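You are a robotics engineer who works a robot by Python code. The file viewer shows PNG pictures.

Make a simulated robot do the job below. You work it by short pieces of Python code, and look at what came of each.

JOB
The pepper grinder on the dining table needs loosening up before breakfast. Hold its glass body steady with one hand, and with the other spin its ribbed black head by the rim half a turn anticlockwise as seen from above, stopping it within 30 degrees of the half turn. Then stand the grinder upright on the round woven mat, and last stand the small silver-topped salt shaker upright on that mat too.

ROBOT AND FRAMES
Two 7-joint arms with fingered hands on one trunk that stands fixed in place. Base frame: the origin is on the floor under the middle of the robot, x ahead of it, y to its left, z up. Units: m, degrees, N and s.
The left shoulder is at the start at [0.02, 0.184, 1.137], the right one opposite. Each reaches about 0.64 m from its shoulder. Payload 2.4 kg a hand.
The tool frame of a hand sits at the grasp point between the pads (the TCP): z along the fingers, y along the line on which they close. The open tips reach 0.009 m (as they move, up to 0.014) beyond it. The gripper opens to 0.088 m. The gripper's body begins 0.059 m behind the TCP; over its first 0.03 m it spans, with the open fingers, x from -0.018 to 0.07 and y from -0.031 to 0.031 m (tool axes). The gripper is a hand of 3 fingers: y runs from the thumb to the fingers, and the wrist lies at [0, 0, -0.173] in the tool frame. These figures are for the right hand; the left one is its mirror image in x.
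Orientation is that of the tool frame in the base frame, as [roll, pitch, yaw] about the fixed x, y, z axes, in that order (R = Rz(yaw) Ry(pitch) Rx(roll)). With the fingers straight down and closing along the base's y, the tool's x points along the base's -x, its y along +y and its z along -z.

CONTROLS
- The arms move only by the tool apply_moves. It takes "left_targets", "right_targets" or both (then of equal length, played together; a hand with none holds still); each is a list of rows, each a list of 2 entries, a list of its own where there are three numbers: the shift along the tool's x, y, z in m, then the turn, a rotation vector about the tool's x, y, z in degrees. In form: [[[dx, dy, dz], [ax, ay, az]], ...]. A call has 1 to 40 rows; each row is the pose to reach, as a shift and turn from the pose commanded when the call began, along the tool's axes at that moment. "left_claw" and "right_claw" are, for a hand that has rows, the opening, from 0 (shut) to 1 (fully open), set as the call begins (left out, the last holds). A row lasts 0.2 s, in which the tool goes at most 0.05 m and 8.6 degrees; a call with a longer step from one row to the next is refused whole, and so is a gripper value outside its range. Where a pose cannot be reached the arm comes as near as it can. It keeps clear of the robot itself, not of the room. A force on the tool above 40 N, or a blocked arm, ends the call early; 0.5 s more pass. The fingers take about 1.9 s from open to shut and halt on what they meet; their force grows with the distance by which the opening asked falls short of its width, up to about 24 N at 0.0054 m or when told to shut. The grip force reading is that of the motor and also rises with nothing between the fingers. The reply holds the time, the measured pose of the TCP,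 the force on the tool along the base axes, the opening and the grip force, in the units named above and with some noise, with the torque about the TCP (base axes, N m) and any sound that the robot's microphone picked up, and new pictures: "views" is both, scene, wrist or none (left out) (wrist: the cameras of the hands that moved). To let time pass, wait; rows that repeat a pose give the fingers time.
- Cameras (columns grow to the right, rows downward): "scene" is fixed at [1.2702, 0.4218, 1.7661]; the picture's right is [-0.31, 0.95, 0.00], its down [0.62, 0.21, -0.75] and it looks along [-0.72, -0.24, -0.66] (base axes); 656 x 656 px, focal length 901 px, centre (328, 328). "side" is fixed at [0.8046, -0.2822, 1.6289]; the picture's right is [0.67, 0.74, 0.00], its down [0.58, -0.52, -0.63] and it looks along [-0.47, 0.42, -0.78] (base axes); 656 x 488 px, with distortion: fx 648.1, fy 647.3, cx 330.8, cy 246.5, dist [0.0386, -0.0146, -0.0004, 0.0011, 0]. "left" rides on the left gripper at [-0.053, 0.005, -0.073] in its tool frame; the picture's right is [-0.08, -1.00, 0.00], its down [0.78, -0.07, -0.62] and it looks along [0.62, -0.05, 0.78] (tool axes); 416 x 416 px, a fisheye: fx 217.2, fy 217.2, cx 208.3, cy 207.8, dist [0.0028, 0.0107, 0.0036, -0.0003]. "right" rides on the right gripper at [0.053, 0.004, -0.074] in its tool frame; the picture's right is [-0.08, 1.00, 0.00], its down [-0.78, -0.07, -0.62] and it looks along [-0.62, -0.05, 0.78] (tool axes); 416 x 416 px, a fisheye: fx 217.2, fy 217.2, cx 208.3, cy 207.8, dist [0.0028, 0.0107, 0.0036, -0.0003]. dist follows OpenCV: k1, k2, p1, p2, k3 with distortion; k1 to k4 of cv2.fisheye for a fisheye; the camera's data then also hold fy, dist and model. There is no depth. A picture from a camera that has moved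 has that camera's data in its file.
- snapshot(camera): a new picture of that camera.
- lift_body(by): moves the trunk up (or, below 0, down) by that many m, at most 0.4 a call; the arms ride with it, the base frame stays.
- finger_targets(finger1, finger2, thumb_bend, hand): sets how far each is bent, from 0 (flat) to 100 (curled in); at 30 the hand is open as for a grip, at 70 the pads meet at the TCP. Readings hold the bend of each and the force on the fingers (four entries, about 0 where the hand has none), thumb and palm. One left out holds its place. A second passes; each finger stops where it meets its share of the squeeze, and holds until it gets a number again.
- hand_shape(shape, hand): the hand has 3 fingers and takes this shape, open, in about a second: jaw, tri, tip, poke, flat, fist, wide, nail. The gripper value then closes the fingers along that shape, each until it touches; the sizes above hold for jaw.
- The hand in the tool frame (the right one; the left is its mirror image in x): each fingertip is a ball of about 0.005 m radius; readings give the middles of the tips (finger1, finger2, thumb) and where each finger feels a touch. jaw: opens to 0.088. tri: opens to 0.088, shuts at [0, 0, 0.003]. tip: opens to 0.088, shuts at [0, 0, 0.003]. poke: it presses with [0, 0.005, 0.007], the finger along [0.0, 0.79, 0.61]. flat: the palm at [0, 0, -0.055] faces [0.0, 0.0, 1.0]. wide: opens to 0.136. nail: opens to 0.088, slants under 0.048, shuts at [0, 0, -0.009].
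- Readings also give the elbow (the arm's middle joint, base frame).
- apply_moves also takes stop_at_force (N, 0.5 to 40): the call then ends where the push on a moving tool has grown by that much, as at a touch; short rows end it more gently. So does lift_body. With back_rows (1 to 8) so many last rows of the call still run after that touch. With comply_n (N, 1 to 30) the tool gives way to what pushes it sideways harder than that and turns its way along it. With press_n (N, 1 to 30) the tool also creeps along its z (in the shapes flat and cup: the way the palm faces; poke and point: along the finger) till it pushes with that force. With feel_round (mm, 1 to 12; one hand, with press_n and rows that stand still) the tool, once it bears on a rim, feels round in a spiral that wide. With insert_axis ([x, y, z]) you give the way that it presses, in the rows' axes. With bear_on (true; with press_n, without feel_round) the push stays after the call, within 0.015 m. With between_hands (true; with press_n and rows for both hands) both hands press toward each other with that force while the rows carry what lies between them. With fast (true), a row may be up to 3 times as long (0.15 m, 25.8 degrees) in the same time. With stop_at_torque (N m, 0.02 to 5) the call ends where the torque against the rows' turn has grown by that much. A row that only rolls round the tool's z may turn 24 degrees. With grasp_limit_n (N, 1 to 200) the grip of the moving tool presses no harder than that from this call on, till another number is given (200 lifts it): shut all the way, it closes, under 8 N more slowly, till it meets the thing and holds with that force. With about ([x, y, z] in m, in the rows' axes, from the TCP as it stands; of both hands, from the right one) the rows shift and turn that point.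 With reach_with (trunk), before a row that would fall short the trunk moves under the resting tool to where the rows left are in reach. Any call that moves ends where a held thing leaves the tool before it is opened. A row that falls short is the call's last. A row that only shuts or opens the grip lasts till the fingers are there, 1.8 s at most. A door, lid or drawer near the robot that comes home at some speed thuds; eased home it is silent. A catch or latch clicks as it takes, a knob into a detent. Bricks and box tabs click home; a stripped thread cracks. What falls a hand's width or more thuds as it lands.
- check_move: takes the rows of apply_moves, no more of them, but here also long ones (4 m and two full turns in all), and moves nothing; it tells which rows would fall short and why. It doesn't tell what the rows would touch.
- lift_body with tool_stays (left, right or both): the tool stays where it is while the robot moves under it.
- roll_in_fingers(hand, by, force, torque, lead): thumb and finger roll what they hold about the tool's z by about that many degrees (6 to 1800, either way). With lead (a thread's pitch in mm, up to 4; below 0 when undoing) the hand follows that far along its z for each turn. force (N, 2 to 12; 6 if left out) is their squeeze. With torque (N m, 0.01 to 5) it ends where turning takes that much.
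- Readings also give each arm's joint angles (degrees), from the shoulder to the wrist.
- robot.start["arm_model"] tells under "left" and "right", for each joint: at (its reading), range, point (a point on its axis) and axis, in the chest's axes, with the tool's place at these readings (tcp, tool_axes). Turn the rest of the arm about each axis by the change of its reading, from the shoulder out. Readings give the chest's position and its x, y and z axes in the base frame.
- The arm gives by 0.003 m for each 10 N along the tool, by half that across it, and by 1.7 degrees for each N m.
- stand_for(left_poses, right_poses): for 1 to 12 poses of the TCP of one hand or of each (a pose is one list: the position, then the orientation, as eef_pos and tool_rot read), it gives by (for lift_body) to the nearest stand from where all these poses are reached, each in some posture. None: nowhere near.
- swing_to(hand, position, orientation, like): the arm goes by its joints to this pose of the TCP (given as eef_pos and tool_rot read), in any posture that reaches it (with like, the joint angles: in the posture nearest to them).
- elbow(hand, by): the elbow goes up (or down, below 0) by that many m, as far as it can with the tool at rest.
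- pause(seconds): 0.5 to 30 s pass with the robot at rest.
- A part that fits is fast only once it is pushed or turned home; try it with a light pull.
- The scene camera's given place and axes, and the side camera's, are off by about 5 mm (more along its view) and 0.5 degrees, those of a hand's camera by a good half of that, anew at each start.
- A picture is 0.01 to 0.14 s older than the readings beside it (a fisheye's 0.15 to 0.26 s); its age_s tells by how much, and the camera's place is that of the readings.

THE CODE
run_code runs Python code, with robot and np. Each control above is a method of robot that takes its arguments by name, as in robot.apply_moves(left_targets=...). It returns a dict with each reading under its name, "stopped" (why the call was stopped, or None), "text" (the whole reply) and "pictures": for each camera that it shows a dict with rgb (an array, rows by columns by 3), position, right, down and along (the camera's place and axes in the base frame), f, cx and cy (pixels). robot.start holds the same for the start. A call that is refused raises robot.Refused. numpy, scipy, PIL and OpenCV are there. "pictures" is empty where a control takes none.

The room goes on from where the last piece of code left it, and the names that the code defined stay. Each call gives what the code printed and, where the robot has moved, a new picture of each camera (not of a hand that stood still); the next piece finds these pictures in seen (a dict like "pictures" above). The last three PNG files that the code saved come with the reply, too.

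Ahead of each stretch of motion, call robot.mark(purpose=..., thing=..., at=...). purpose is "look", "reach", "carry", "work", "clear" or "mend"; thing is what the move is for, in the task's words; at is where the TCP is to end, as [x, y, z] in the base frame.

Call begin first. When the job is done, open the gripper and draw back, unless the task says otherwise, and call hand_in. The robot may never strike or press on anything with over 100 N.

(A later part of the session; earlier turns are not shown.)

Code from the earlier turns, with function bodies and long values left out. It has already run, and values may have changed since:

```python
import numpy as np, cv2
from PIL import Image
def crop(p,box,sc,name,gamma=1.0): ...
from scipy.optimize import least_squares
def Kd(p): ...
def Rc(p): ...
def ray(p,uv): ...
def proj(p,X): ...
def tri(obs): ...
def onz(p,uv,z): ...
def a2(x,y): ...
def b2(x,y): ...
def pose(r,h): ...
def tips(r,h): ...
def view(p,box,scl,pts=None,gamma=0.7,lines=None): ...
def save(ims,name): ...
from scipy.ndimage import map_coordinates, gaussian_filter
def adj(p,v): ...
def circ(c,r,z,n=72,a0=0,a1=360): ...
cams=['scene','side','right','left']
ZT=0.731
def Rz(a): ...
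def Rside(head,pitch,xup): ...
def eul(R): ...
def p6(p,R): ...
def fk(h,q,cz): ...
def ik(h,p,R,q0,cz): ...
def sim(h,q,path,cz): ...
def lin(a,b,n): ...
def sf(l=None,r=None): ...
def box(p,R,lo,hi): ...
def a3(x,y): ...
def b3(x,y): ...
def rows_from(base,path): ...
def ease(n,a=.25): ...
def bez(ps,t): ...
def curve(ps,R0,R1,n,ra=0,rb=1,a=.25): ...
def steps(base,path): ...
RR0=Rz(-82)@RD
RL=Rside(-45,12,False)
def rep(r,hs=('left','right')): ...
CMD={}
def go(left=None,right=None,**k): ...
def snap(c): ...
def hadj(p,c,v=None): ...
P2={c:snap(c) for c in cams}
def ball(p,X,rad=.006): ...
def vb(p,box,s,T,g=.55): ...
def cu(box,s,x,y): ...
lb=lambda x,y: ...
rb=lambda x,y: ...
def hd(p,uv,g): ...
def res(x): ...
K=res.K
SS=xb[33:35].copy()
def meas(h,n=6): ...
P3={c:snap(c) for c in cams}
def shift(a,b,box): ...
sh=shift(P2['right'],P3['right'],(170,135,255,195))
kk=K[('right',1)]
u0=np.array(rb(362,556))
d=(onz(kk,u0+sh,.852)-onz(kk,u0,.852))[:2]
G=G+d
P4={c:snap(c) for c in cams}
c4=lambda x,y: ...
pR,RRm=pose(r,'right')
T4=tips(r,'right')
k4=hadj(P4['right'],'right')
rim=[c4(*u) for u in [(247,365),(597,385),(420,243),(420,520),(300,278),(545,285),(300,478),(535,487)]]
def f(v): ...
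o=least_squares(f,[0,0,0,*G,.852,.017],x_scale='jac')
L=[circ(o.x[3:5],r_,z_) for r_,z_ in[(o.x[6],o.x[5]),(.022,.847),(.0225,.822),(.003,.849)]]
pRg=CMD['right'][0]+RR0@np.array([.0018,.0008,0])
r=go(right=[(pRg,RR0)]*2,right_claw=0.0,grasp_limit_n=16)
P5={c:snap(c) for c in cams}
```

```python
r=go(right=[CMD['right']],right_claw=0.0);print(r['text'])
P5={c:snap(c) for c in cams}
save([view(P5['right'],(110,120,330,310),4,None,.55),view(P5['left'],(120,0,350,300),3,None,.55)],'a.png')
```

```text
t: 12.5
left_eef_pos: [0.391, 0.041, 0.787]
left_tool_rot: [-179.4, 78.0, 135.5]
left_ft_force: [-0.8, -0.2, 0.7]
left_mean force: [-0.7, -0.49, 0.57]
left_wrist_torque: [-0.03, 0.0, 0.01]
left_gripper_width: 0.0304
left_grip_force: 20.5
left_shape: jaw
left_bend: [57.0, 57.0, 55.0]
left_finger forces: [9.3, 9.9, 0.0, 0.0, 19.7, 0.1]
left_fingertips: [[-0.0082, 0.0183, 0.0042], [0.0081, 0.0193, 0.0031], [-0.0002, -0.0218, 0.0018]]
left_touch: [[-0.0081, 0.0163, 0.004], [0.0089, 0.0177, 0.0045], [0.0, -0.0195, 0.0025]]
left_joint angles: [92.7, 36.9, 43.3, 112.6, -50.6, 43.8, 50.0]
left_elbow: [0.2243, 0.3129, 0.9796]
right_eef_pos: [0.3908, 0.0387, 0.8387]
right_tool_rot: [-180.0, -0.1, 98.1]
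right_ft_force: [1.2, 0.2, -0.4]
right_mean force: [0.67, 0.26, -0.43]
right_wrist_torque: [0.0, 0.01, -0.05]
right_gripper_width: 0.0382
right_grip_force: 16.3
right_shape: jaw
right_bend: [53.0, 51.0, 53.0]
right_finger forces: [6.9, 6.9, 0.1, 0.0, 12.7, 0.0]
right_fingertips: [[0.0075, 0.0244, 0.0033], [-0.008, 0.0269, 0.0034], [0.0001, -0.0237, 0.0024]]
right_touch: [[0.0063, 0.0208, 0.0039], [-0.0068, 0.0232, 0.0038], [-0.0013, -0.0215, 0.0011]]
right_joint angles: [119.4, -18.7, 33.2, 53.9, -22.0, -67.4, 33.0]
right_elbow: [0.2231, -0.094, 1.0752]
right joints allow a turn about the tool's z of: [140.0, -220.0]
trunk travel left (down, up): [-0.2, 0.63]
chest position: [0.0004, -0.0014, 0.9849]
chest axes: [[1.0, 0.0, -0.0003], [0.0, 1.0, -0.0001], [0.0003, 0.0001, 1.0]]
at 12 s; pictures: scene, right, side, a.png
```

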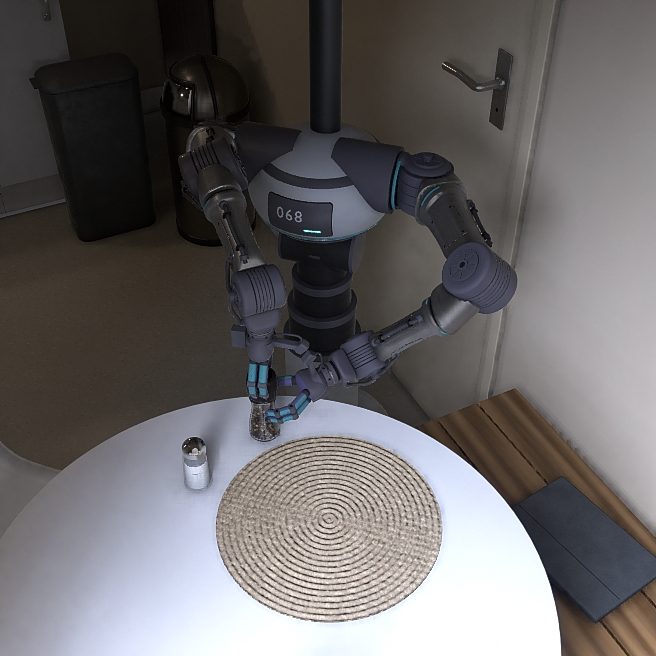

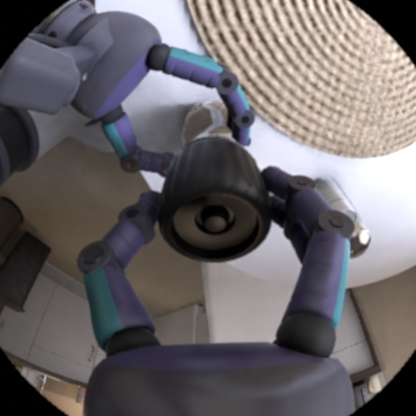

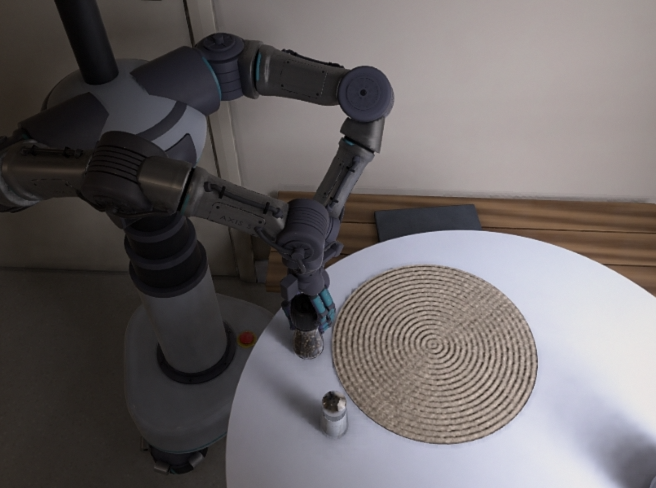

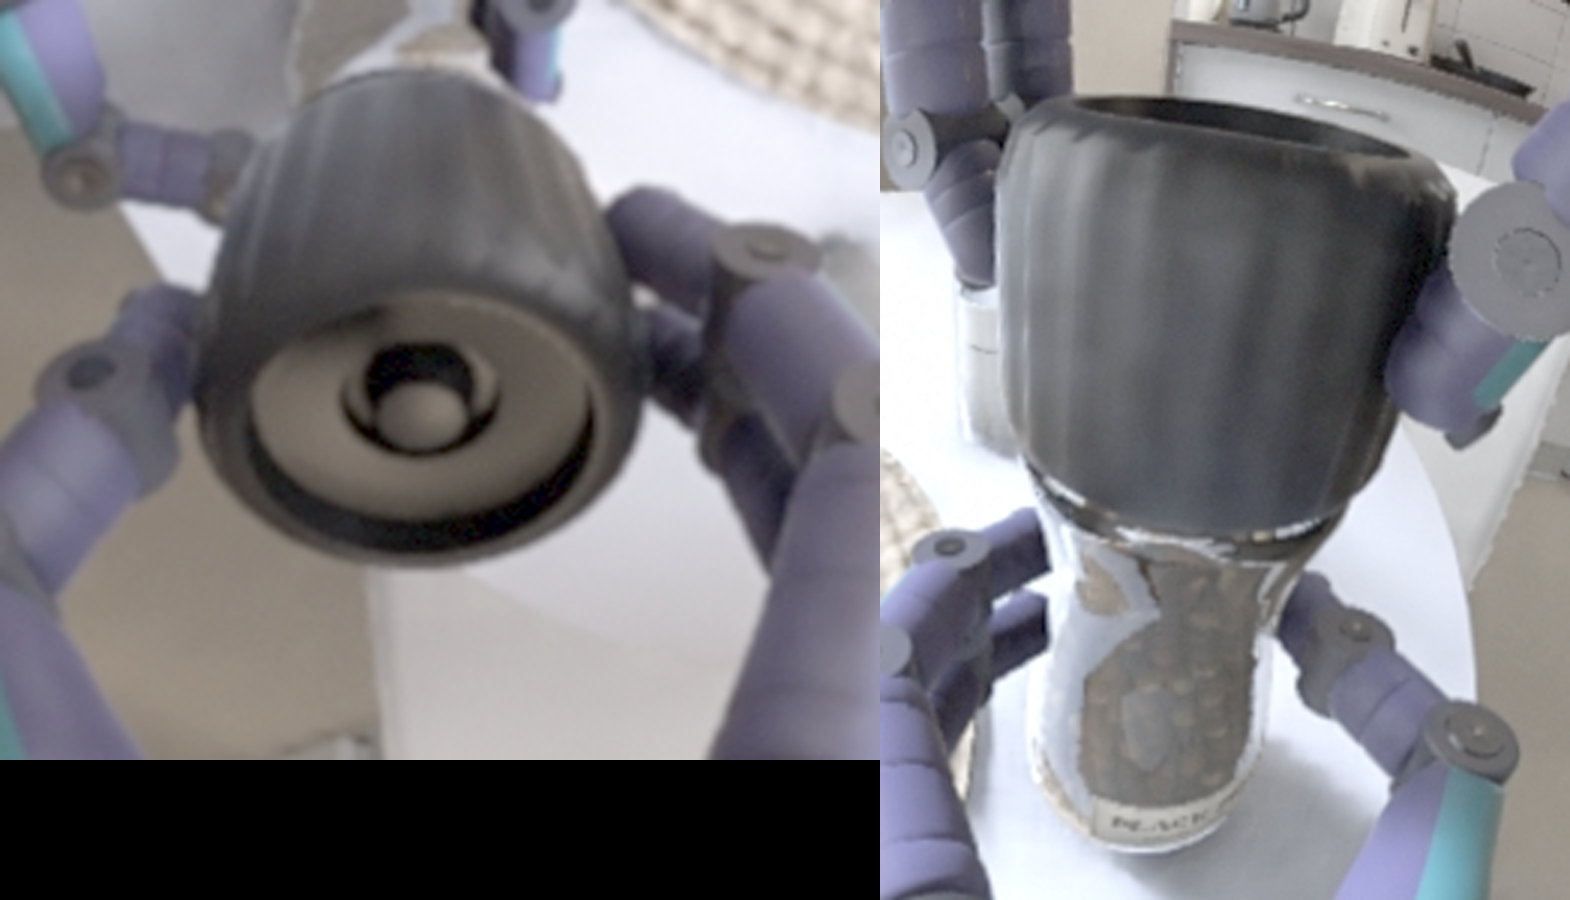

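```python
sh=shift(P4['right'],P5['right'],(175,195,255,240)) if False else np.array([0.5,9.0])
kk=adj(k4,np.r_[o.x[:3],0,0,0]);u0=proj(kk,o.x[3:6])[0]
print('head in tool',(RRm.T@(onz(kk,u0+sh,.8527)-pR)).round(4))
AB=np.array([-.0025,.0013,0]);turn0=CMD['right'];axis_c=turn0[0]+turn0[1]@AB
def turned(a): return (axis_c+Rz(a)@(turn0[0]-axis_c),Rz(a)@turn0[1])
robot.mark(purpose='work',thing='ribbed black head of the pepper grinder',at=turned(180)[0].round(3).tolist())
r=go(right=[turned(a) for a in (6,14,22,30)],stop_at_torque=0.6);print(r['text'])
P6={c:snap(c) for c in cams}
save([view(P6['right'],(110,120,330,310),4,None,.55),view(P6['left'],(120,0,350,300),3,None,.55)],'a.png')
```

```text
head in tool [-0.0021  0.0009 -0.0134]
t: 14.2
left_eef_pos: [0.3912, 0.0411, 0.787]
left_tool_rot: [-179.5, 78.0, 135.5]
left_ft_force: [-0.1, -0.8, 1.4]
left_wrist_torque: [0.02, 0.01, 0.08]
left_gripper_width: 0.0304
left_grip_force: 19.7
left_shape: jaw
left_bend: [57.0, 57.0, 55.0]
left_finger forces: [9.5, 10.1, 0.0, 0.0, 19.1, 0.0]
left_fingertips: [[-0.0082, 0.0183, 0.0042], [0.0081, 0.0193, 0.0031], [-0.0002, -0.0218, 0.0018]]
left_touch: [[-0.0082, 0.0168, 0.0038], [0.008, 0.0174, 0.0039], [-0.0002, -0.0198, 0.0029]]
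left_joint angles: [92.8, 36.9, 43.3, 112.6, -50.4, 43.9, 49.9]
left_elbow: [0.2243, 0.3129, 0.9796]
right_eef_pos: [0.3902, 0.0382, 0.8387]
right_tool_rot: [-180.0, -0.1, 127.8]
right_ft_force: [0.4, 1.1, -0.1]
right_wrist_torque: [0.02, -0.03, -0.06]
right_gripper_width: 0.0382
right_grip_force: 16.0
right_shape: jaw
right_bend: [53.0, 52.0, 52.0]
right_finger forces: [7.8, 8.6, 0.0, 0.0, 15.5, 0.0]
right_fingertips: [[0.0075, 0.0244, 0.0033], [-0.0084, 0.0259, 0.0031], [0.0001, -0.0237, 0.0024]]
right_touch: [[0.0067, 0.021, 0.0029], [-0.0065, 0.0227, 0.0022], [-0.0009, -0.022, 0.0016]]
right_joint angles: [118.4, -16.4, 37.7, 55.1, -27.7, -67.9, 6.1]
right_elbow: [0.2302, -0.1033, 1.0753]
right joints allow a turn about the tool's z of: [170.0, -190.0]
trunk travel left (down, up): [-0.2, 0.63]
chest position: [0.0004, -0.0014, 0.9849]
chest axes: [[1.0, 0.0, -0.0004], [0.0, 1.0, -0.0001], [0.0004, 0.0001, 1.0]]
at 14 s; pictures: scene, right, side, a.png
```

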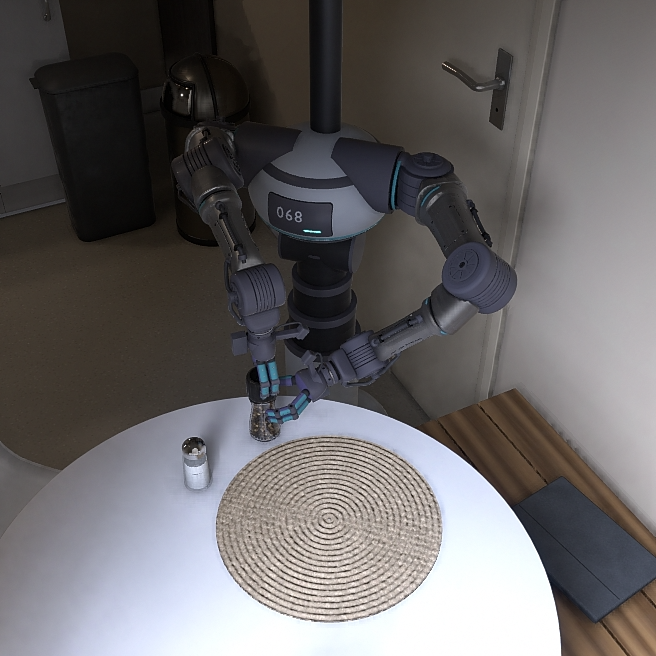

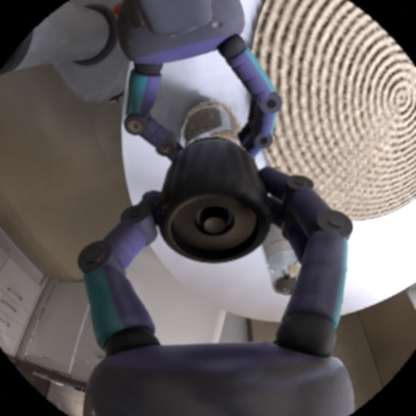

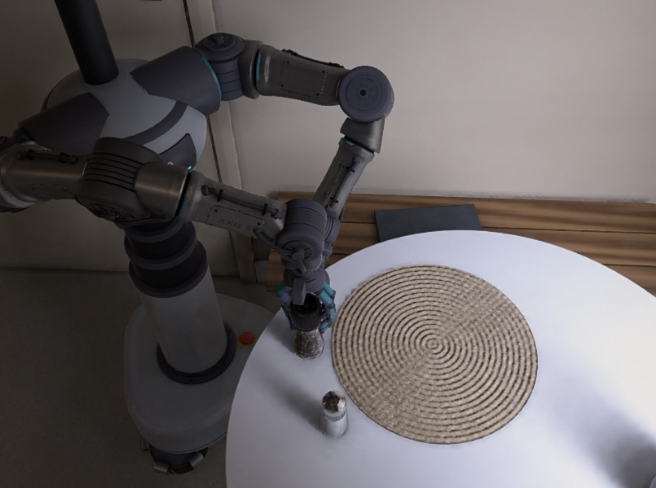

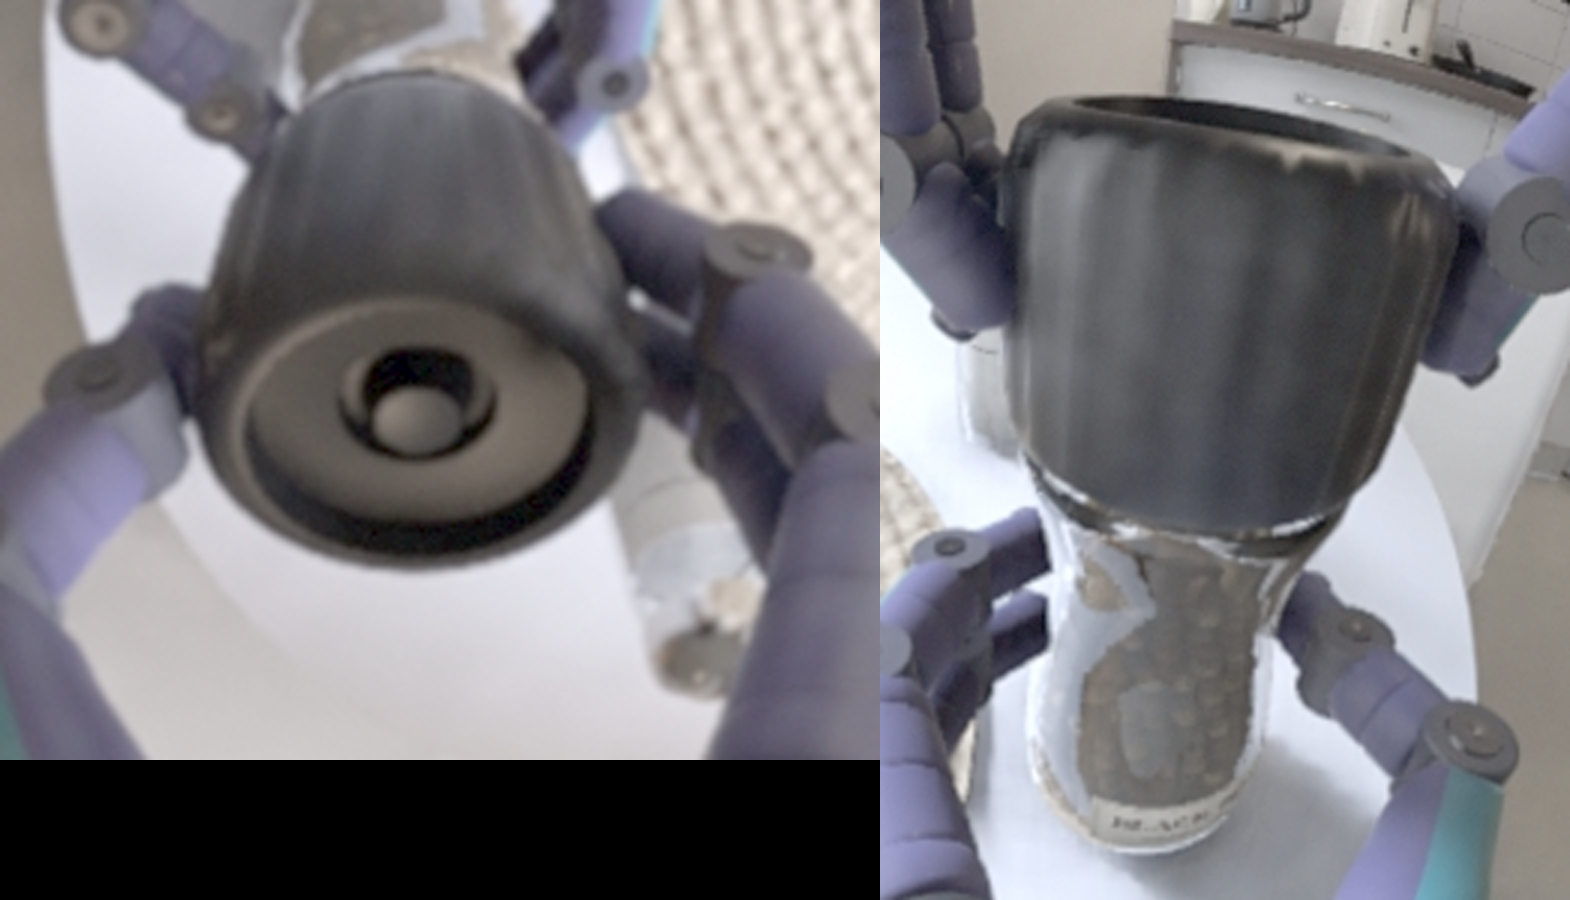

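```python
angs=30+(183-30)*ease(21,.12)
path=[turned(a) for a in angs];print(steps(CMD['right'],path))
r=go(right=path,stop_at_torque=0.5);print(r['text'])
P7={c:snap(c) for c in cams}
save([view(P7['right'],(110,120,330,310),4,None,.55),view(P7['left'],(120,0,350,300),3,None,.55)],'a.png')
```

```text
(np.float64(0.0004), np.float64(8.06))
t: 18.7
left_eef_pos: [0.3912, 0.0411, 0.7871]
left_tool_rot: [-178.7, 78.1, 136.5]
left_ft_force: [0.4, 1.1, 2.9]
left_wrist_torque: [-0.06, 0.06, 0.05]
left_gripper_width: 0.0305
left_grip_force: 20.4
left_shape: jaw
left_bend: [57.0, 57.0, 55.0]
left_finger forces: [11.0, 9.9, 0.1, 0.0, 18.4, 0.1]
left_fingertips: [[-0.0081, 0.0189, 0.0026], [0.0081, 0.0193, 0.0031], [-0.0002, -0.0218, 0.0018]]
left_touch: [[-0.0075, 0.017, 0.0024], [0.0082, 0.0179, 0.0041], [-0.0001, -0.0188, 0.0024]]
left_joint angles: [92.7, 36.9, 43.4, 112.5, -50.5, 43.9, 50.0]
left_elbow: [0.2243, 0.3129, 0.9796]
right_eef_pos: [0.395, 0.0343, 0.8398]
right_tool_rot: [179.8, 0.1, -79.1]
right_ft_force: [-2.5, -1.4, 0.7]
right_wrist_torque: [-0.02, 0.03, -0.07]
right_gripper_width: 0.0382
right_grip_force: 16.2
right_shape: jaw
right_bend: [53.0, 51.0, 52.0]
right_finger forces: [8.6, 8.5, 0.1, 0.0, 15.1, 0.1]
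right_fingertips: [[0.0075, 0.0244, 0.0033], [-0.0084, 0.0259, 0.0031], [-0.0006, -0.0246, 0.0022]]
right_touch: [[0.0072, 0.0209, 0.003], [-0.0064, 0.0227, 0.0034], [-0.0011, -0.0219, 0.002]]
right_joint angles: [108.6, -8.4, 60.2, 53.4, -55.0, -77.3, -138.1]
right_elbow: [0.244, -0.1284, 1.0482]
right joints allow a turn about the tool's z of: [330.0, -30.0]
trunk travel left (down, up): [-0.2, 0.63]
chest position: [0.0005, -0.0014, 0.9852]
chest axes: [[1.0, 0.0, -0.0004], [0.0, 1.0, -0.0001], [0.0004, 0.0001, 1.0]]
at 19 s; pictures: scene, right, side, a.png
```

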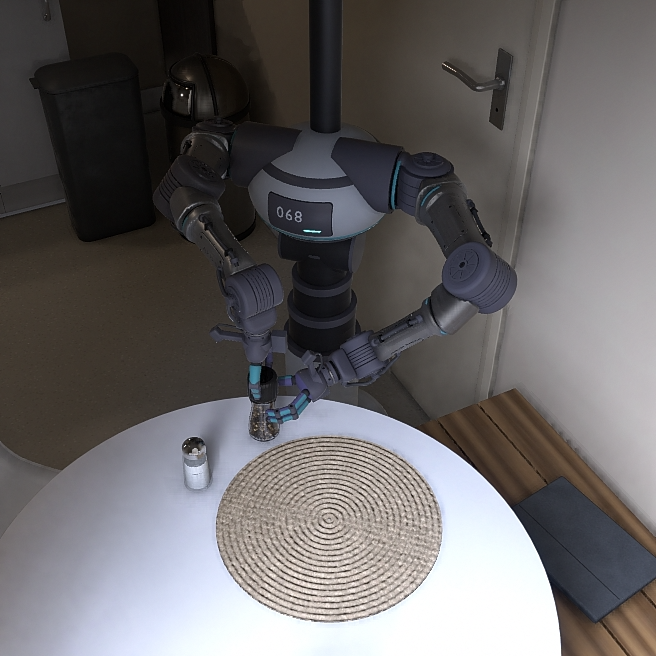

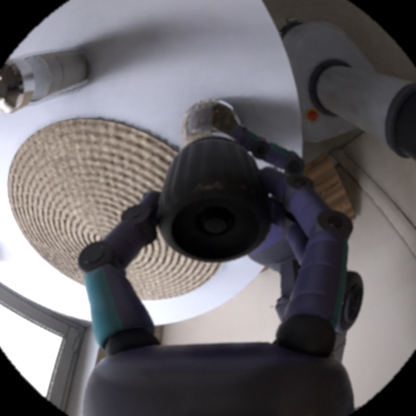

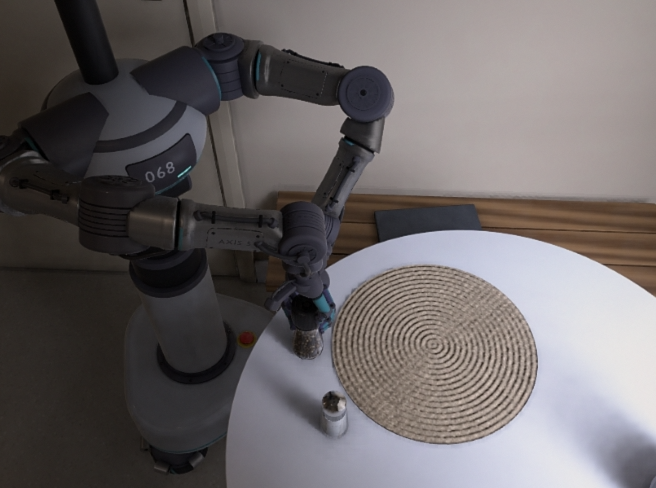

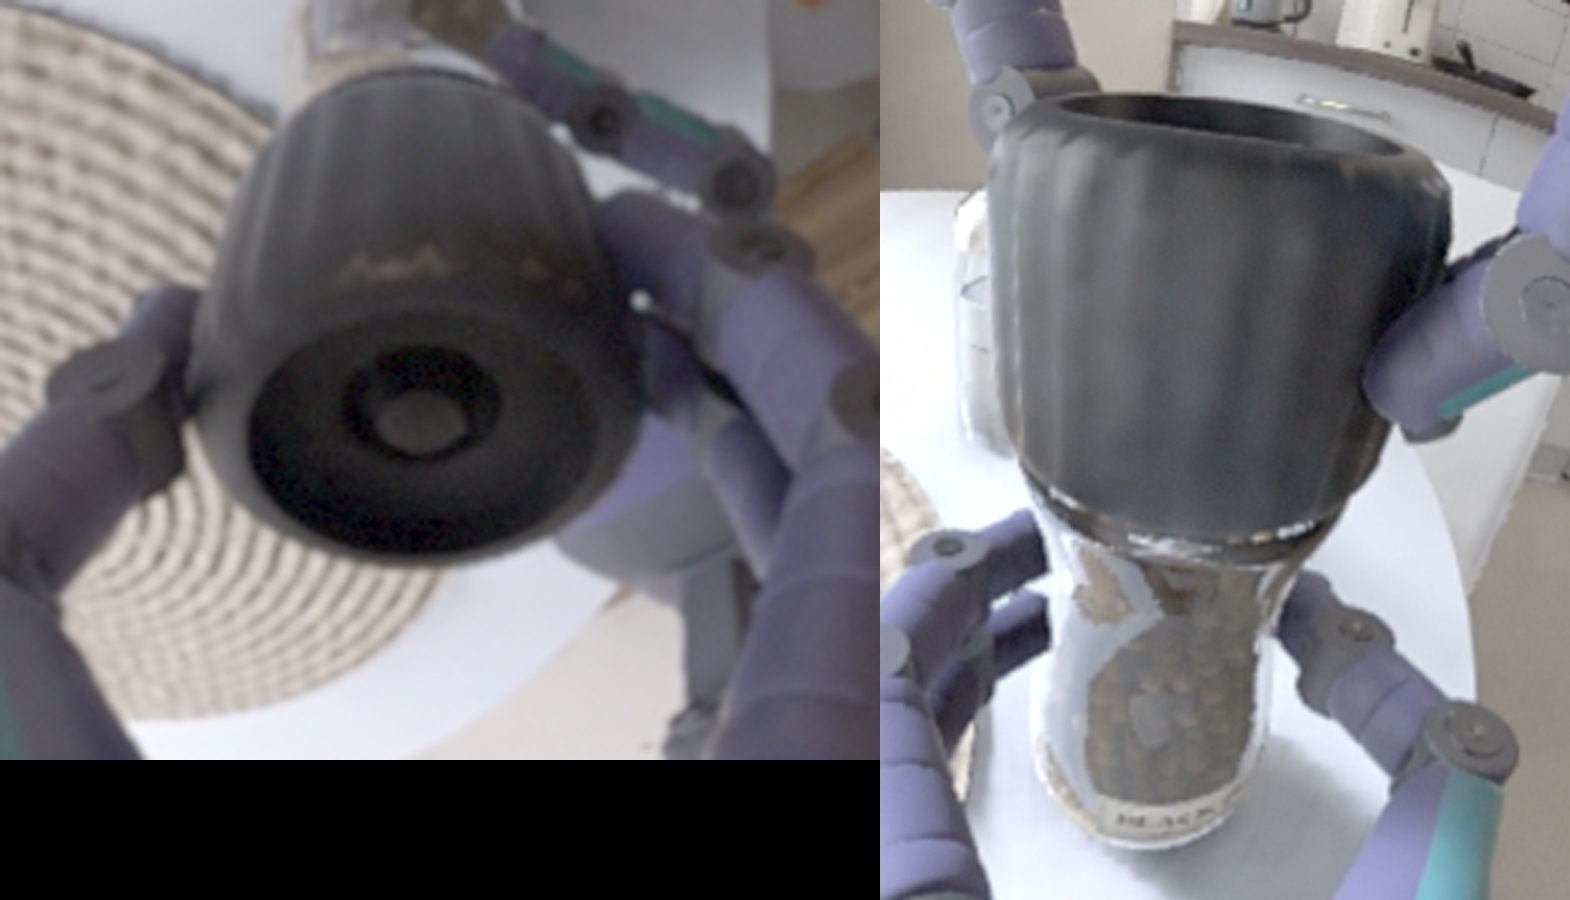

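```python
def unwrap(p,c,a0,a1,z0,z1,rad=.0222):
    a=np.radians(np.arange(a0,a1,.2));z=np.linspace(z1,z0,100)
    X=np.stack([c[0]+rad*np.cos(a)[None]+0*z[:,None],c[1]+rad*np.sin(a)[None]+0*z[:,None],z[:,None]+0*a[None]],-1)
    uv=proj(p,X.reshape(-1,3));g=p['rgb'].mean(2)
    im=map_coordinates(g,[uv[:,1],uv[:,0]],order=3).reshape(X.shape[:2])
    im=gaussian_filter(im,(8,3));im=im/gaussian_filter(im,(8,35))-1
    return np.clip(128+im*900,0,255).astype(np.uint8)
kR=adj(k4,np.r_[o.x[:3],0,0,0]);cR=onz(kR,u0+np.array([.5,9.5]),.8522)
ims=[unwrap(dict(kR,rgb=Q['right']['rgb']),cR,35,160,.823,.846) for Q in(P5,P6,P7)]
ims+=[unwrap(dict(hadj(P5['left'],'left'),rgb=Q['left']['rgb']),G,72,197,.823,.846) for Q in(P5,P6,P7)]
Image.fromarray(np.vstack([np.pad(i,((0,8),(0,0))) for i in ims])).resize((1250,1000)).save('a.png')
qR=np.array(r['right_joint angles']);qL=np.array(r['left_joint angles']);cz=r['chest position'][2]
print(SS)
for SPx,hs,hp,pit in [((.485,.10),10,22,42),((.49,.09),5,20,45),((.49,.09),20,20,45),((.49,.09),35,35,45)]:
    RS=Rside(hs,pit,False);RP=Rside(hp,pit,False);ps=np.r_[SS,ZT+.052];pp=np.r_[SPx,ZT+.055]
    up=(CMD['right'][0]+[0,0,.045],CMD['right'][1]);pre=(ps-.055*RS[:,2],RS)
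    pa=[up]+lin(up,pre,6)+[(ps,RS),(ps+[0,0,.025],RS),(pp+[0,0,.02],RP),(pp,RP),(pp-.07*RP[:,2],RP)]
    print(SPx,hs,hp,pit,robot.check_move(right_targets=rows_from(CMD['right'],pa))['text'])
    q=sim('right',qR,lin(up,pre,12),cz);q=sim('right',q,lin(pre,(ps,RS),4),cz);q=sim('right',q,lin((ps,RS),(pp,RP),8),cz)
```

```text
[ 0.51506971 -0.02014671]
(0.485, 0.1) 10 22 42 every row is in reach
right fingertips at the last pose, as now bent (base frame): [[0.425, 0.102, 0.825], [0.434, 0.108, 0.837], [0.447, 0.06, 0.831]]
right [129. -23.   8.  92.  21.  13. -96.] 0.0 elbow [ 0.206 -0.087  1.103]
right [ 114.  -23.    3.   71.   38.    8. -115.] 0.0 elbow [ 0.232 -0.09   1.049]
right [ 107.  -23.   28.   61.   72.   20. -172.] 3.6 elbow [ 0.233 -0.08   1.026]
(0.49, 0.09) 5 20 45 every row is in reach
right fingertips at the last pose, as now bent (base frame): [[0.432, 0.095, 0.828], [0.442, 0.101, 0.839], [0.453, 0.052, 0.834]]
right [ 125.  -11.   23.   87. -111.  -23.   26.] 0.0 elbow [ 0.224 -0.127  1.099]
right [ 111.  -13.   20.   68. -100.  -21.   10.] 0.0 elbow [ 0.244 -0.121  1.044]
right [105. -22.  30.  56. -88. -23. -14.] 0.0 elbow [ 0.236 -0.084  1.02 ]
(0.49, 0.09) 20 20 45 every row is in reach
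right fingertips at the last pose, as now bent (base frame): [[0.432, 0.095, 0.828], [0.442, 0.101, 0.839], [0.453, 0.052, 0.834]]
right [129. -22.   2.  90. -44.  13. -39.] 0.0 elbow [ 0.209 -0.094  1.103]
right [113. -18.   5.  70. -49.   4. -41.] 0.0 elbow [ 0.238 -0.108  1.051]
right [106. -23.  27.  56. -85. -21. -14.] 0.0 elbow [ 0.233 -0.08   1.022]
(0.49, 0.09) 35 35 45 every row is in reach
right fingertips at the last pose, as now bent (base frame): [[0.433, 0.08, 0.828], [0.441, 0.088, 0.839], [0.464, 0.044, 0.834]]
right [122.   5.  23.  86. -59.   2. -65.] 0.0 elbow [ 0.236 -0.194  1.09 ]
right [105.   5.  35.  66. -61.  -7. -73.] 0.0 elbow [ 0.257 -0.189  1.026]
right [106. -19.  25.  57. -54.  -8. -57.] 0.0 elbow [ 0.24  -0.095  1.025]
at 19 s; pictures: scene, side, a.png
```

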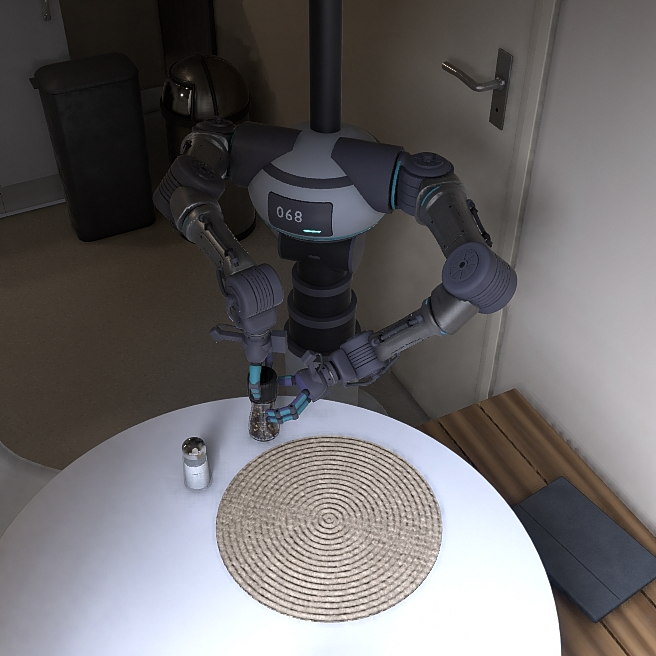

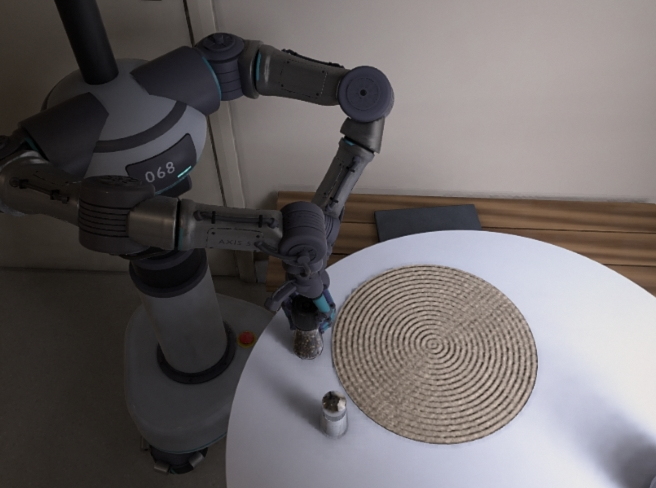

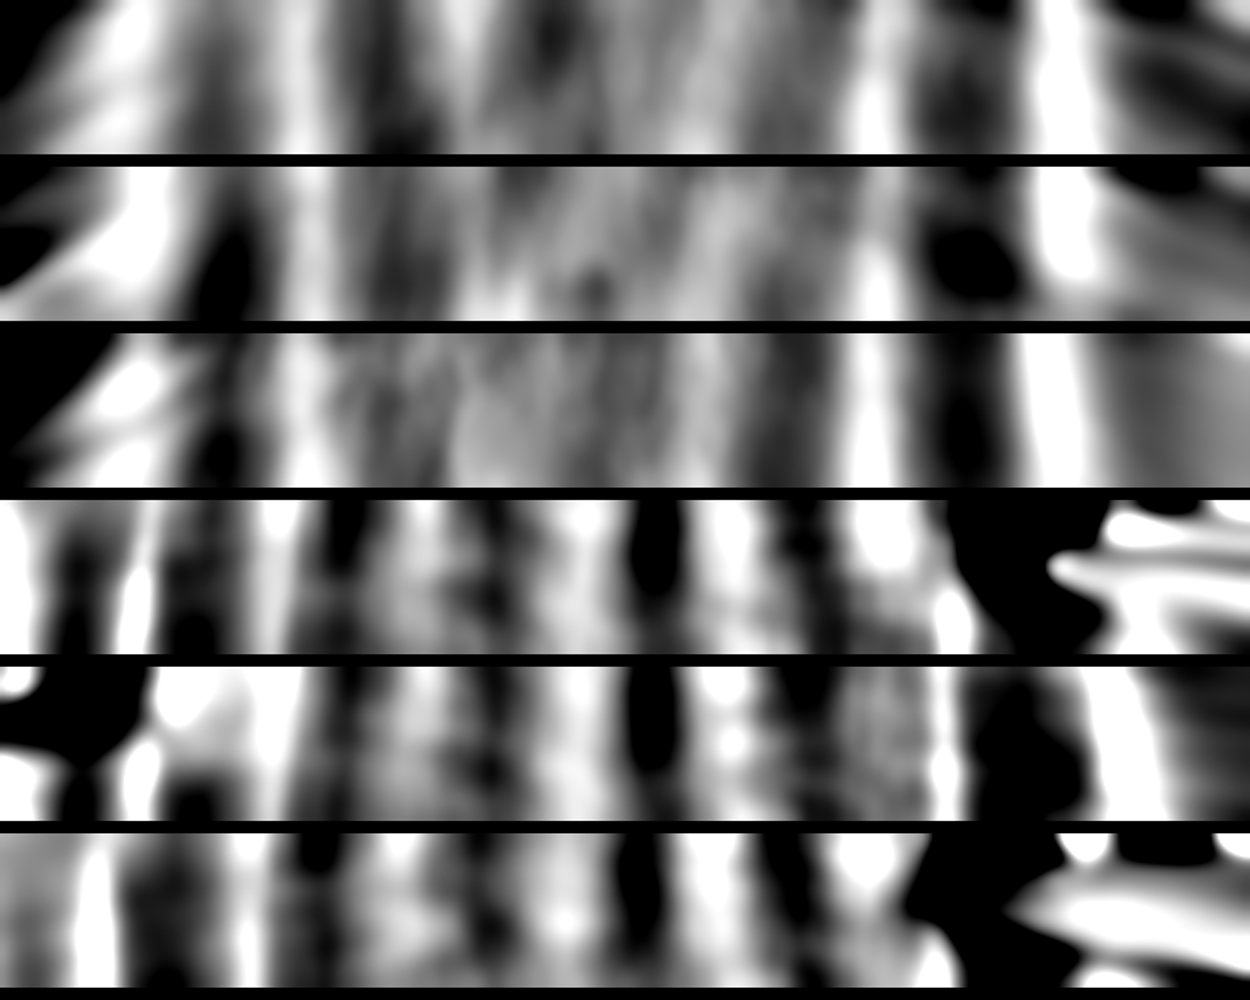

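```python
def handpts(h,op=.088):
    s=1 if h=='right' else -1;w=op/2+.005;pts=[]
    for x_,sg in((.008,1),(-.008,1),(0,-1)):
        for y_,z_,ra in((w,.003,.006),(max(w,.035),-.012,.008),(max(w-.006,.037),-.033,.009),(.02,-.06,.01)): pts.append((s*x_,sg*y_,z_,ra))
    pts+=[(0,.012,-.075,.02),(0,-.012,-.075,.02),(s*.035,.004,-.08,.01),(s*.059,.004,-.08,.015),(-s*.036,0,-.083,.018),(0,0,-.13,.035),(0,0,-.173,.048)]
    return np.array(pts)
def clear(h,pa,cyl,op=.088):
    H=handpts(h,op);out=[]
    for p,R in pa:
        X=p+H[:,:3]@R.T;dr=np.linalg.norm(X[:,:2]-cyl[0],axis=1)-cyl[1];dz_=X[:,2]-cyl[2]
        out.append((np.where((dr>0)&(dz_>0),np.hypot(dr,dz_),np.maximum(dr,dz_))-H[:,3]).min())
    return np.round(out,3)
def hh(pl_,pr_,ol=.03,or_=.07):
    A=handpts('left',ol);B=handpts('right',or_);out=[]
    for (p,R),(q,Q) in zip(pl_,pr_):
        out.append((np.linalg.norm((p+A[:,:3]@R.T)[:,None]-(q+B[:,:3]@Q.T)[None],axis=2)-A[:,3,None]-B[None,:,3]).min())
    return np.round(out,3)
RS=Rside(30,51,False);ps=np.r_[SS,ZT+.052];SP=np.array([.48,.097]);pp=np.r_[SP,ZT+.055]
pre=ps-.065*RS[:,2];c0=CMD['right']
pathR=curve([c0[0],c0[0]+[0,0,.075],c0[0]+[.015,-.02,.085],pre-.06*RS[:,2],pre],c0[1],RS,17,.2,1,.15)
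print(steps(c0,pathR));print(np.array([p for p,R in pathR]).round(3))
print('grinder',clear('right',pathR,(G,.023,.853),.066));print('salt',clear('right',pathR,(SS,.02,.82),.066));print('left',hh([CMD['left']]*17,pathR))
print(robot.check_move(right_targets=rows_from(c0,pathR+[(ps,RS),(ps+[0,0,.025],RS),(pp+[0,0,.02],RS),(pp,RS),(pp-.08*RS[:,2],RS)]))['text'])
q=sim('right',qR,pathR,cz);q=sim('right',q,lin((pre,RS),(ps,RS),4),cz);q=sim('right',q,lin((ps,RS),(pp,RS),8),cz)
GP=np.array([.468,.21]);l1=CMD['left']
print(robot.check_move(left_targets=rows_from(l1,[(l1[0]+[0,0,.03],RL),(l1[0]+np.r_[GP-G,.03],RL),(l1[0]+np.r_[GP-G,0],RL),(l1[0]+np.r_[GP-G,0.03]-.09*RL[:,2],RL)]))['text'])
```

```text
(np.float64(0.0151), np.float64(6.66))
[[ 0.395  0.034  0.846]
 [ 0.395  0.033  0.858]
 [ 0.396  0.031  0.873]
 [ 0.399  0.028  0.885]
 [ 0.402  0.023  0.893]
 [ 0.405  0.018  0.899]
 [ 0.41   0.01   0.901]
 [ 0.416  0.002  0.901]
 [ 0.422 -0.006  0.899]
 [ 0.429 -0.015  0.894]
 [ 0.437 -0.024  0.887]
 [ 0.445 -0.032  0.879]
 [ 0.453 -0.038  0.869]
 [ 0.462 -0.042  0.858]
 [ 0.471 -0.043  0.846]
 [ 0.477 -0.042  0.837]
 [ 0.48  -0.041  0.834]]
grinder [0.005 0.006 0.014 0.024 0.031 0.035 0.037 0.036 0.033 0.031 0.028 0.028 0.032 0.038 0.042 0.043 0.043]
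salt [0.08  0.083 0.089 0.092 0.093 0.093 0.091 0.087 0.082 0.076 0.069 0.061 0.054 0.046 0.038 0.032 0.028]
left [0.031 0.033 0.037 0.043 0.047 0.051 0.057 0.063 0.069 0.076 0.085 0.083 0.08  0.076 0.073 0.07  0.07 ]
every row is in reach
right fingertips at the last pose, as now bent (base frame): [[0.421, 0.091, 0.841], [0.43, 0.099, 0.851], [0.449, 0.052, 0.847]]
right [122.   7.  32.  84. -69. -14. -54.] 0.0 elbow [ 0.235 -0.202  1.092]
right [104.   4.  39.  62. -66. -19. -66.] 0.0 elbow [ 0.257 -0.183  1.023]
right [104. -18.  36.  53. -65. -23. -49.] 0.0 elbow [ 0.241 -0.095  1.018]
every row is in reach
left fingertips at the last pose, as now bent (base frame): [[0.422, 0.286, 0.842], [0.42, 0.289, 0.826], [0.391, 0.259, 0.834]]
at 19 s; pictures: scene, side
```

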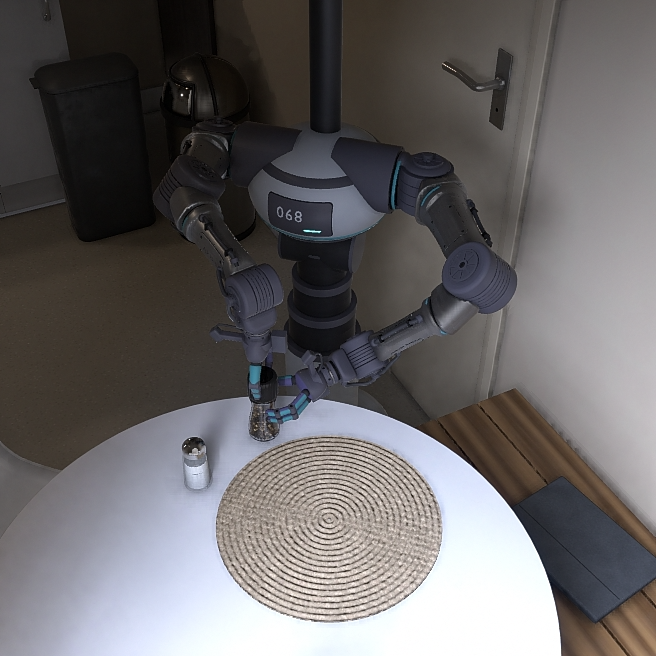

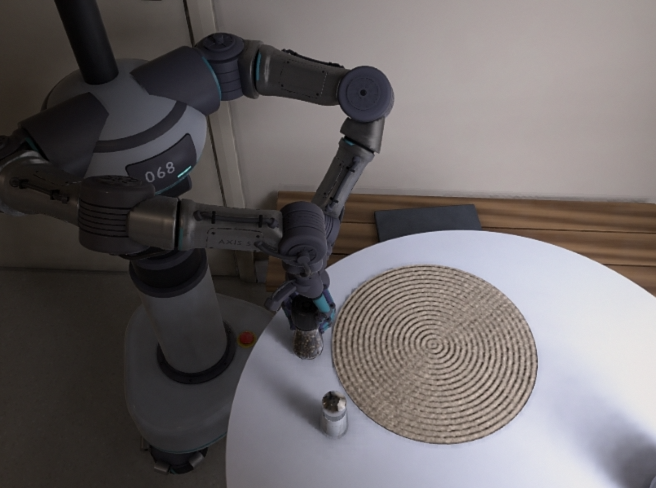

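```python
robot.mark(purpose='clear',thing='ribbed black head of the pepper grinder',at=pre.round(3).tolist())
r=go(right=[CMD['right']],right_claw=0.76);rep(r,['right'])
assert r['right_gripper_width']>.058 and r['stopped'] is None
r=go(right=pathR);rep(r);print(pre,eul(RS))
P8={c:snap(c) for c in cams}
save([view(P8['left'],(120,0,350,300),3,None,.55),view(P8['right'],(90,40,350,300),3,None,.7)],'a.png')
```

```text
t 20.2 stopped None chest [0.0004, -0.0015, 0.9852]
right eef_pos=[0.3951, 0.0343, 0.8401] tool_rot=[179.9, 0.1, -79.1] ft_force=[0.6, -0.3, -1.2] wrist_torque=[0.01, -0.02, 0.03] gripper_width=0.0653 grip_force=0.1 finger forces=[0.0, 0.0, 0.0, 0.0, 0.0, 0.0] fingertips=[[0.0077, 0.039, 0.0049], [-0.0079, 0.0383, 0.0041], [0.0002, -0.0392, 0.0031]] joint angles=[108.6, -8.5, 60.3, 53.3, -55.0, -77.3, -138.1] elbow=[0.244, -0.1284, 1.0482]
t 24.7 stopped None chest [0.0004, -0.0003, 0.9863]
left eef_pos=[0.391, 0.0409, 0.7869] tool_rot=[-179.3, 78.1, 135.7] ft_force=[0.2, 0.5, 0.8] wrist_torque=[0.03, 0.08, 0.01] gripper_width=0.0304 grip_force=19.8 finger forces=[10.0, 10.0, 0.0, 0.1, 19.1, 0.0] fingertips=[[-0.0081, 0.0189, 0.0026], [0.0081, 0.0193, 0.0031], [-0.0002, -0.0218, 0.0018]] joint angles=[92.3, 36.8, 43.4, 112.2, -50.9, 43.9, 50.1] elbow=[0.2254, 0.3117, 0.9771]
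right eef_pos=[0.4798, -0.0395, 0.8333] tool_rot=[180.0, 38.8, -149.8] ft_force=[-0.5, -0.7, 0.0] wrist_torque=[0.0, 0.03, -0.01] gripper_width=0.0653 grip_force=0.0 finger forces=[0.0, 0.0, 0.1, 0.0, 0.1, 0.1] fingertips=[[0.0077, 0.039, 0.0049], [-0.0079, 0.0383, 0.0041], [0.0002, -0.0392, 0.0031]] joint angles=[120.2, 9.1, 34.5, 84.0, -74.5, -16.2, -51.0] elbow=[0.2381, -0.2081, 1.0897]
[ 0.47964423 -0.04059962  0.83351449] [180.0, 39.0, -150.0]
at 25 s; pictures: scene, right, side, a.png
```

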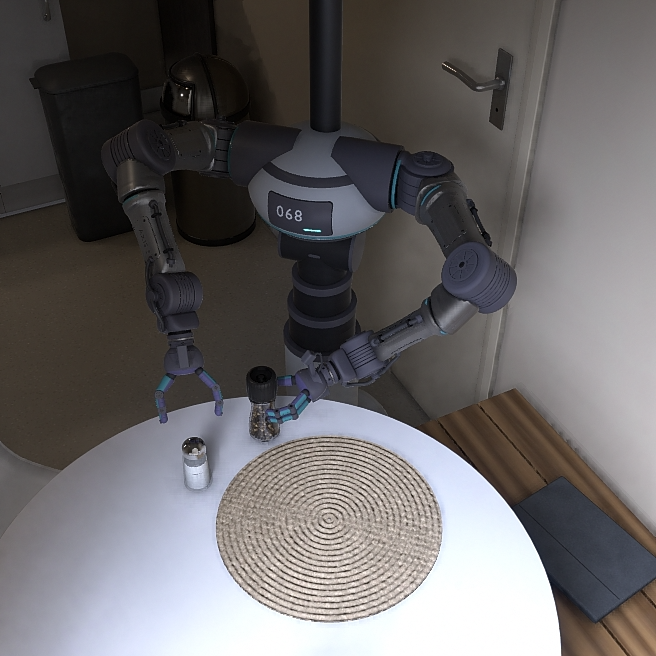

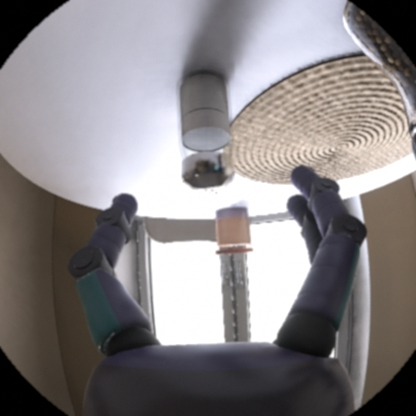

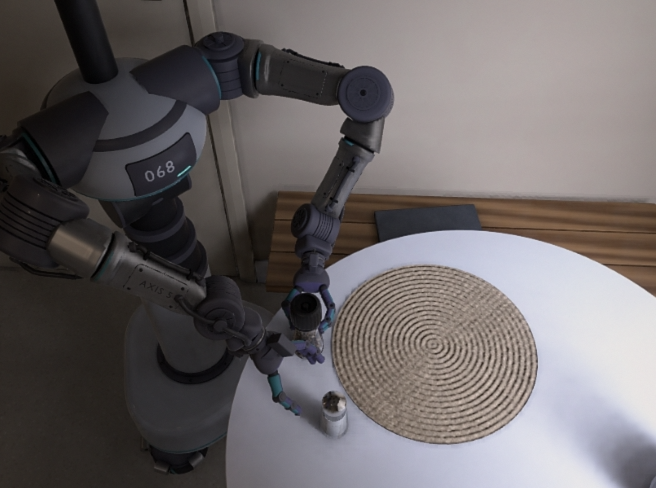

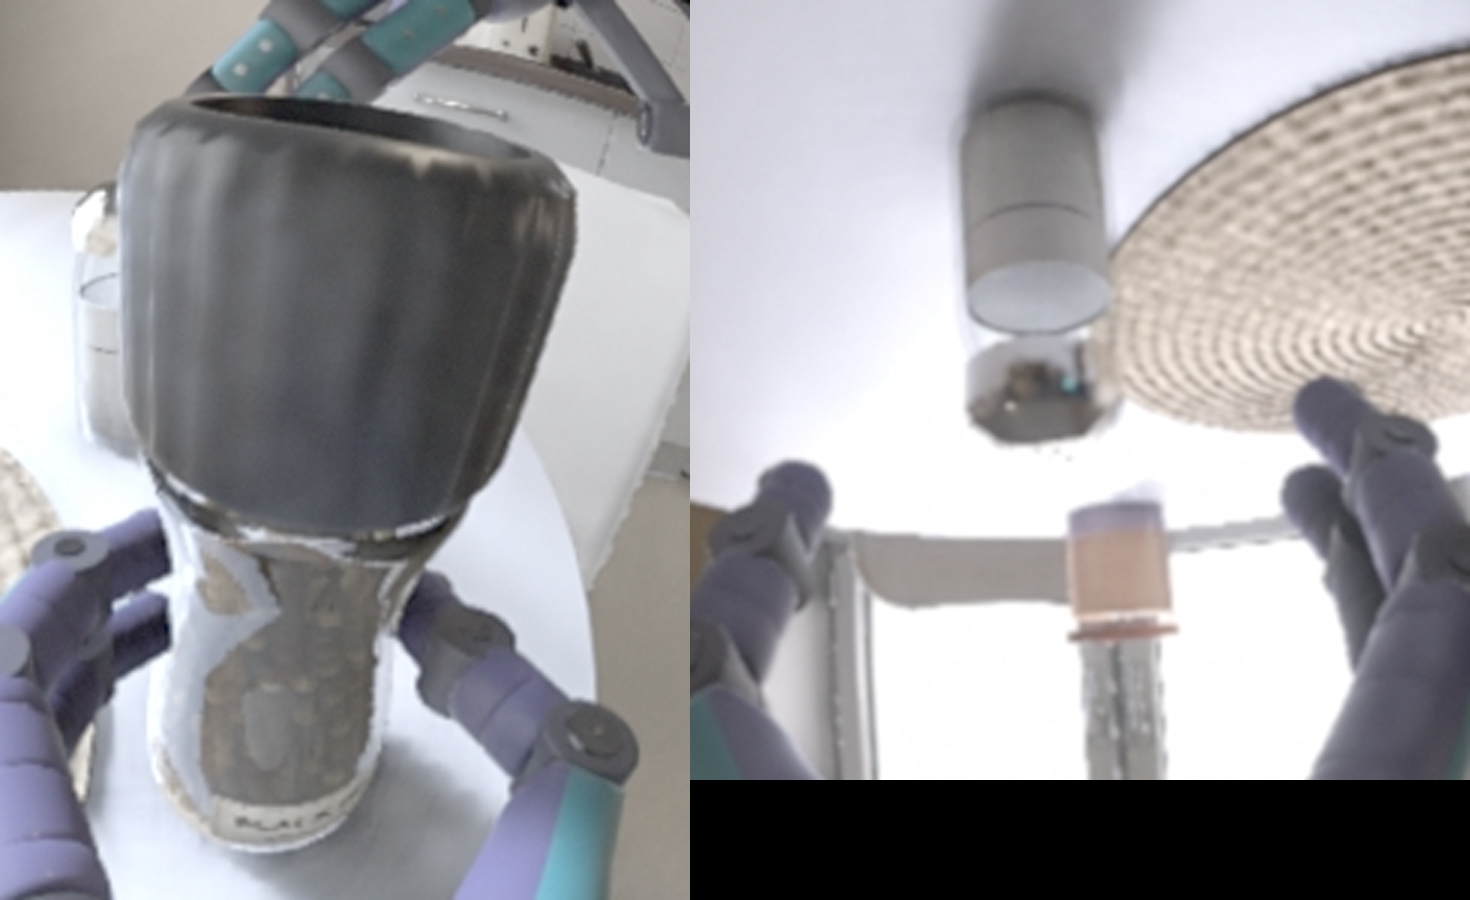

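```python
l1=CMD['left'];end=l1[0]+np.r_[GP-G,.010]
robot.mark(purpose='carry',thing='pepper grinder',at=(l1[0]+np.r_[GP-G,.004]).round(3).tolist())
pathL=curve([l1[0],l1[0]+[0,0,.045],end+[0,0,.035],end],RL,RL,12,a=.25);print(steps(l1,pathL))
r=go(left=pathL+[pathL[-1]]);rep(r,['left']);print(r.get('left_mean force'))
P9={c:snap(c) for c in cams}
save([view(P8['left'],(120,0,350,300),3,None,.55),view(P9['left'],(120,0,350,300),3,None,.55)],'a.png')
```

```text
(np.float64(0.0294), np.float64(0.0))
t 27.5 stopped None chest [0.0005, -0.0003, 0.9863]
left eef_pos=[0.4687, 0.2149, 0.7963] tool_rot=[-179.5, 78.0, 135.6] ft_force=[-0.6, 0.3, -1.5] wrist_torque=[0.0, 0.05, 0.0] gripper_width=0.0303 grip_force=19.7 finger forces=[9.8, 9.7, 0.1, 0.0, 18.9, 0.0] fingertips=[[-0.0081, 0.0189, 0.0026], [0.0081, 0.0193, 0.0031], [-0.0002, -0.0218, 0.0018]] joint angles=[97.4, 48.5, 33.4, 77.0, -111.8, 42.9, 119.0] elbow=[0.1905, 0.3529, 0.9868]
None
at 28 s; pictures: scene, left, side, a.png
```

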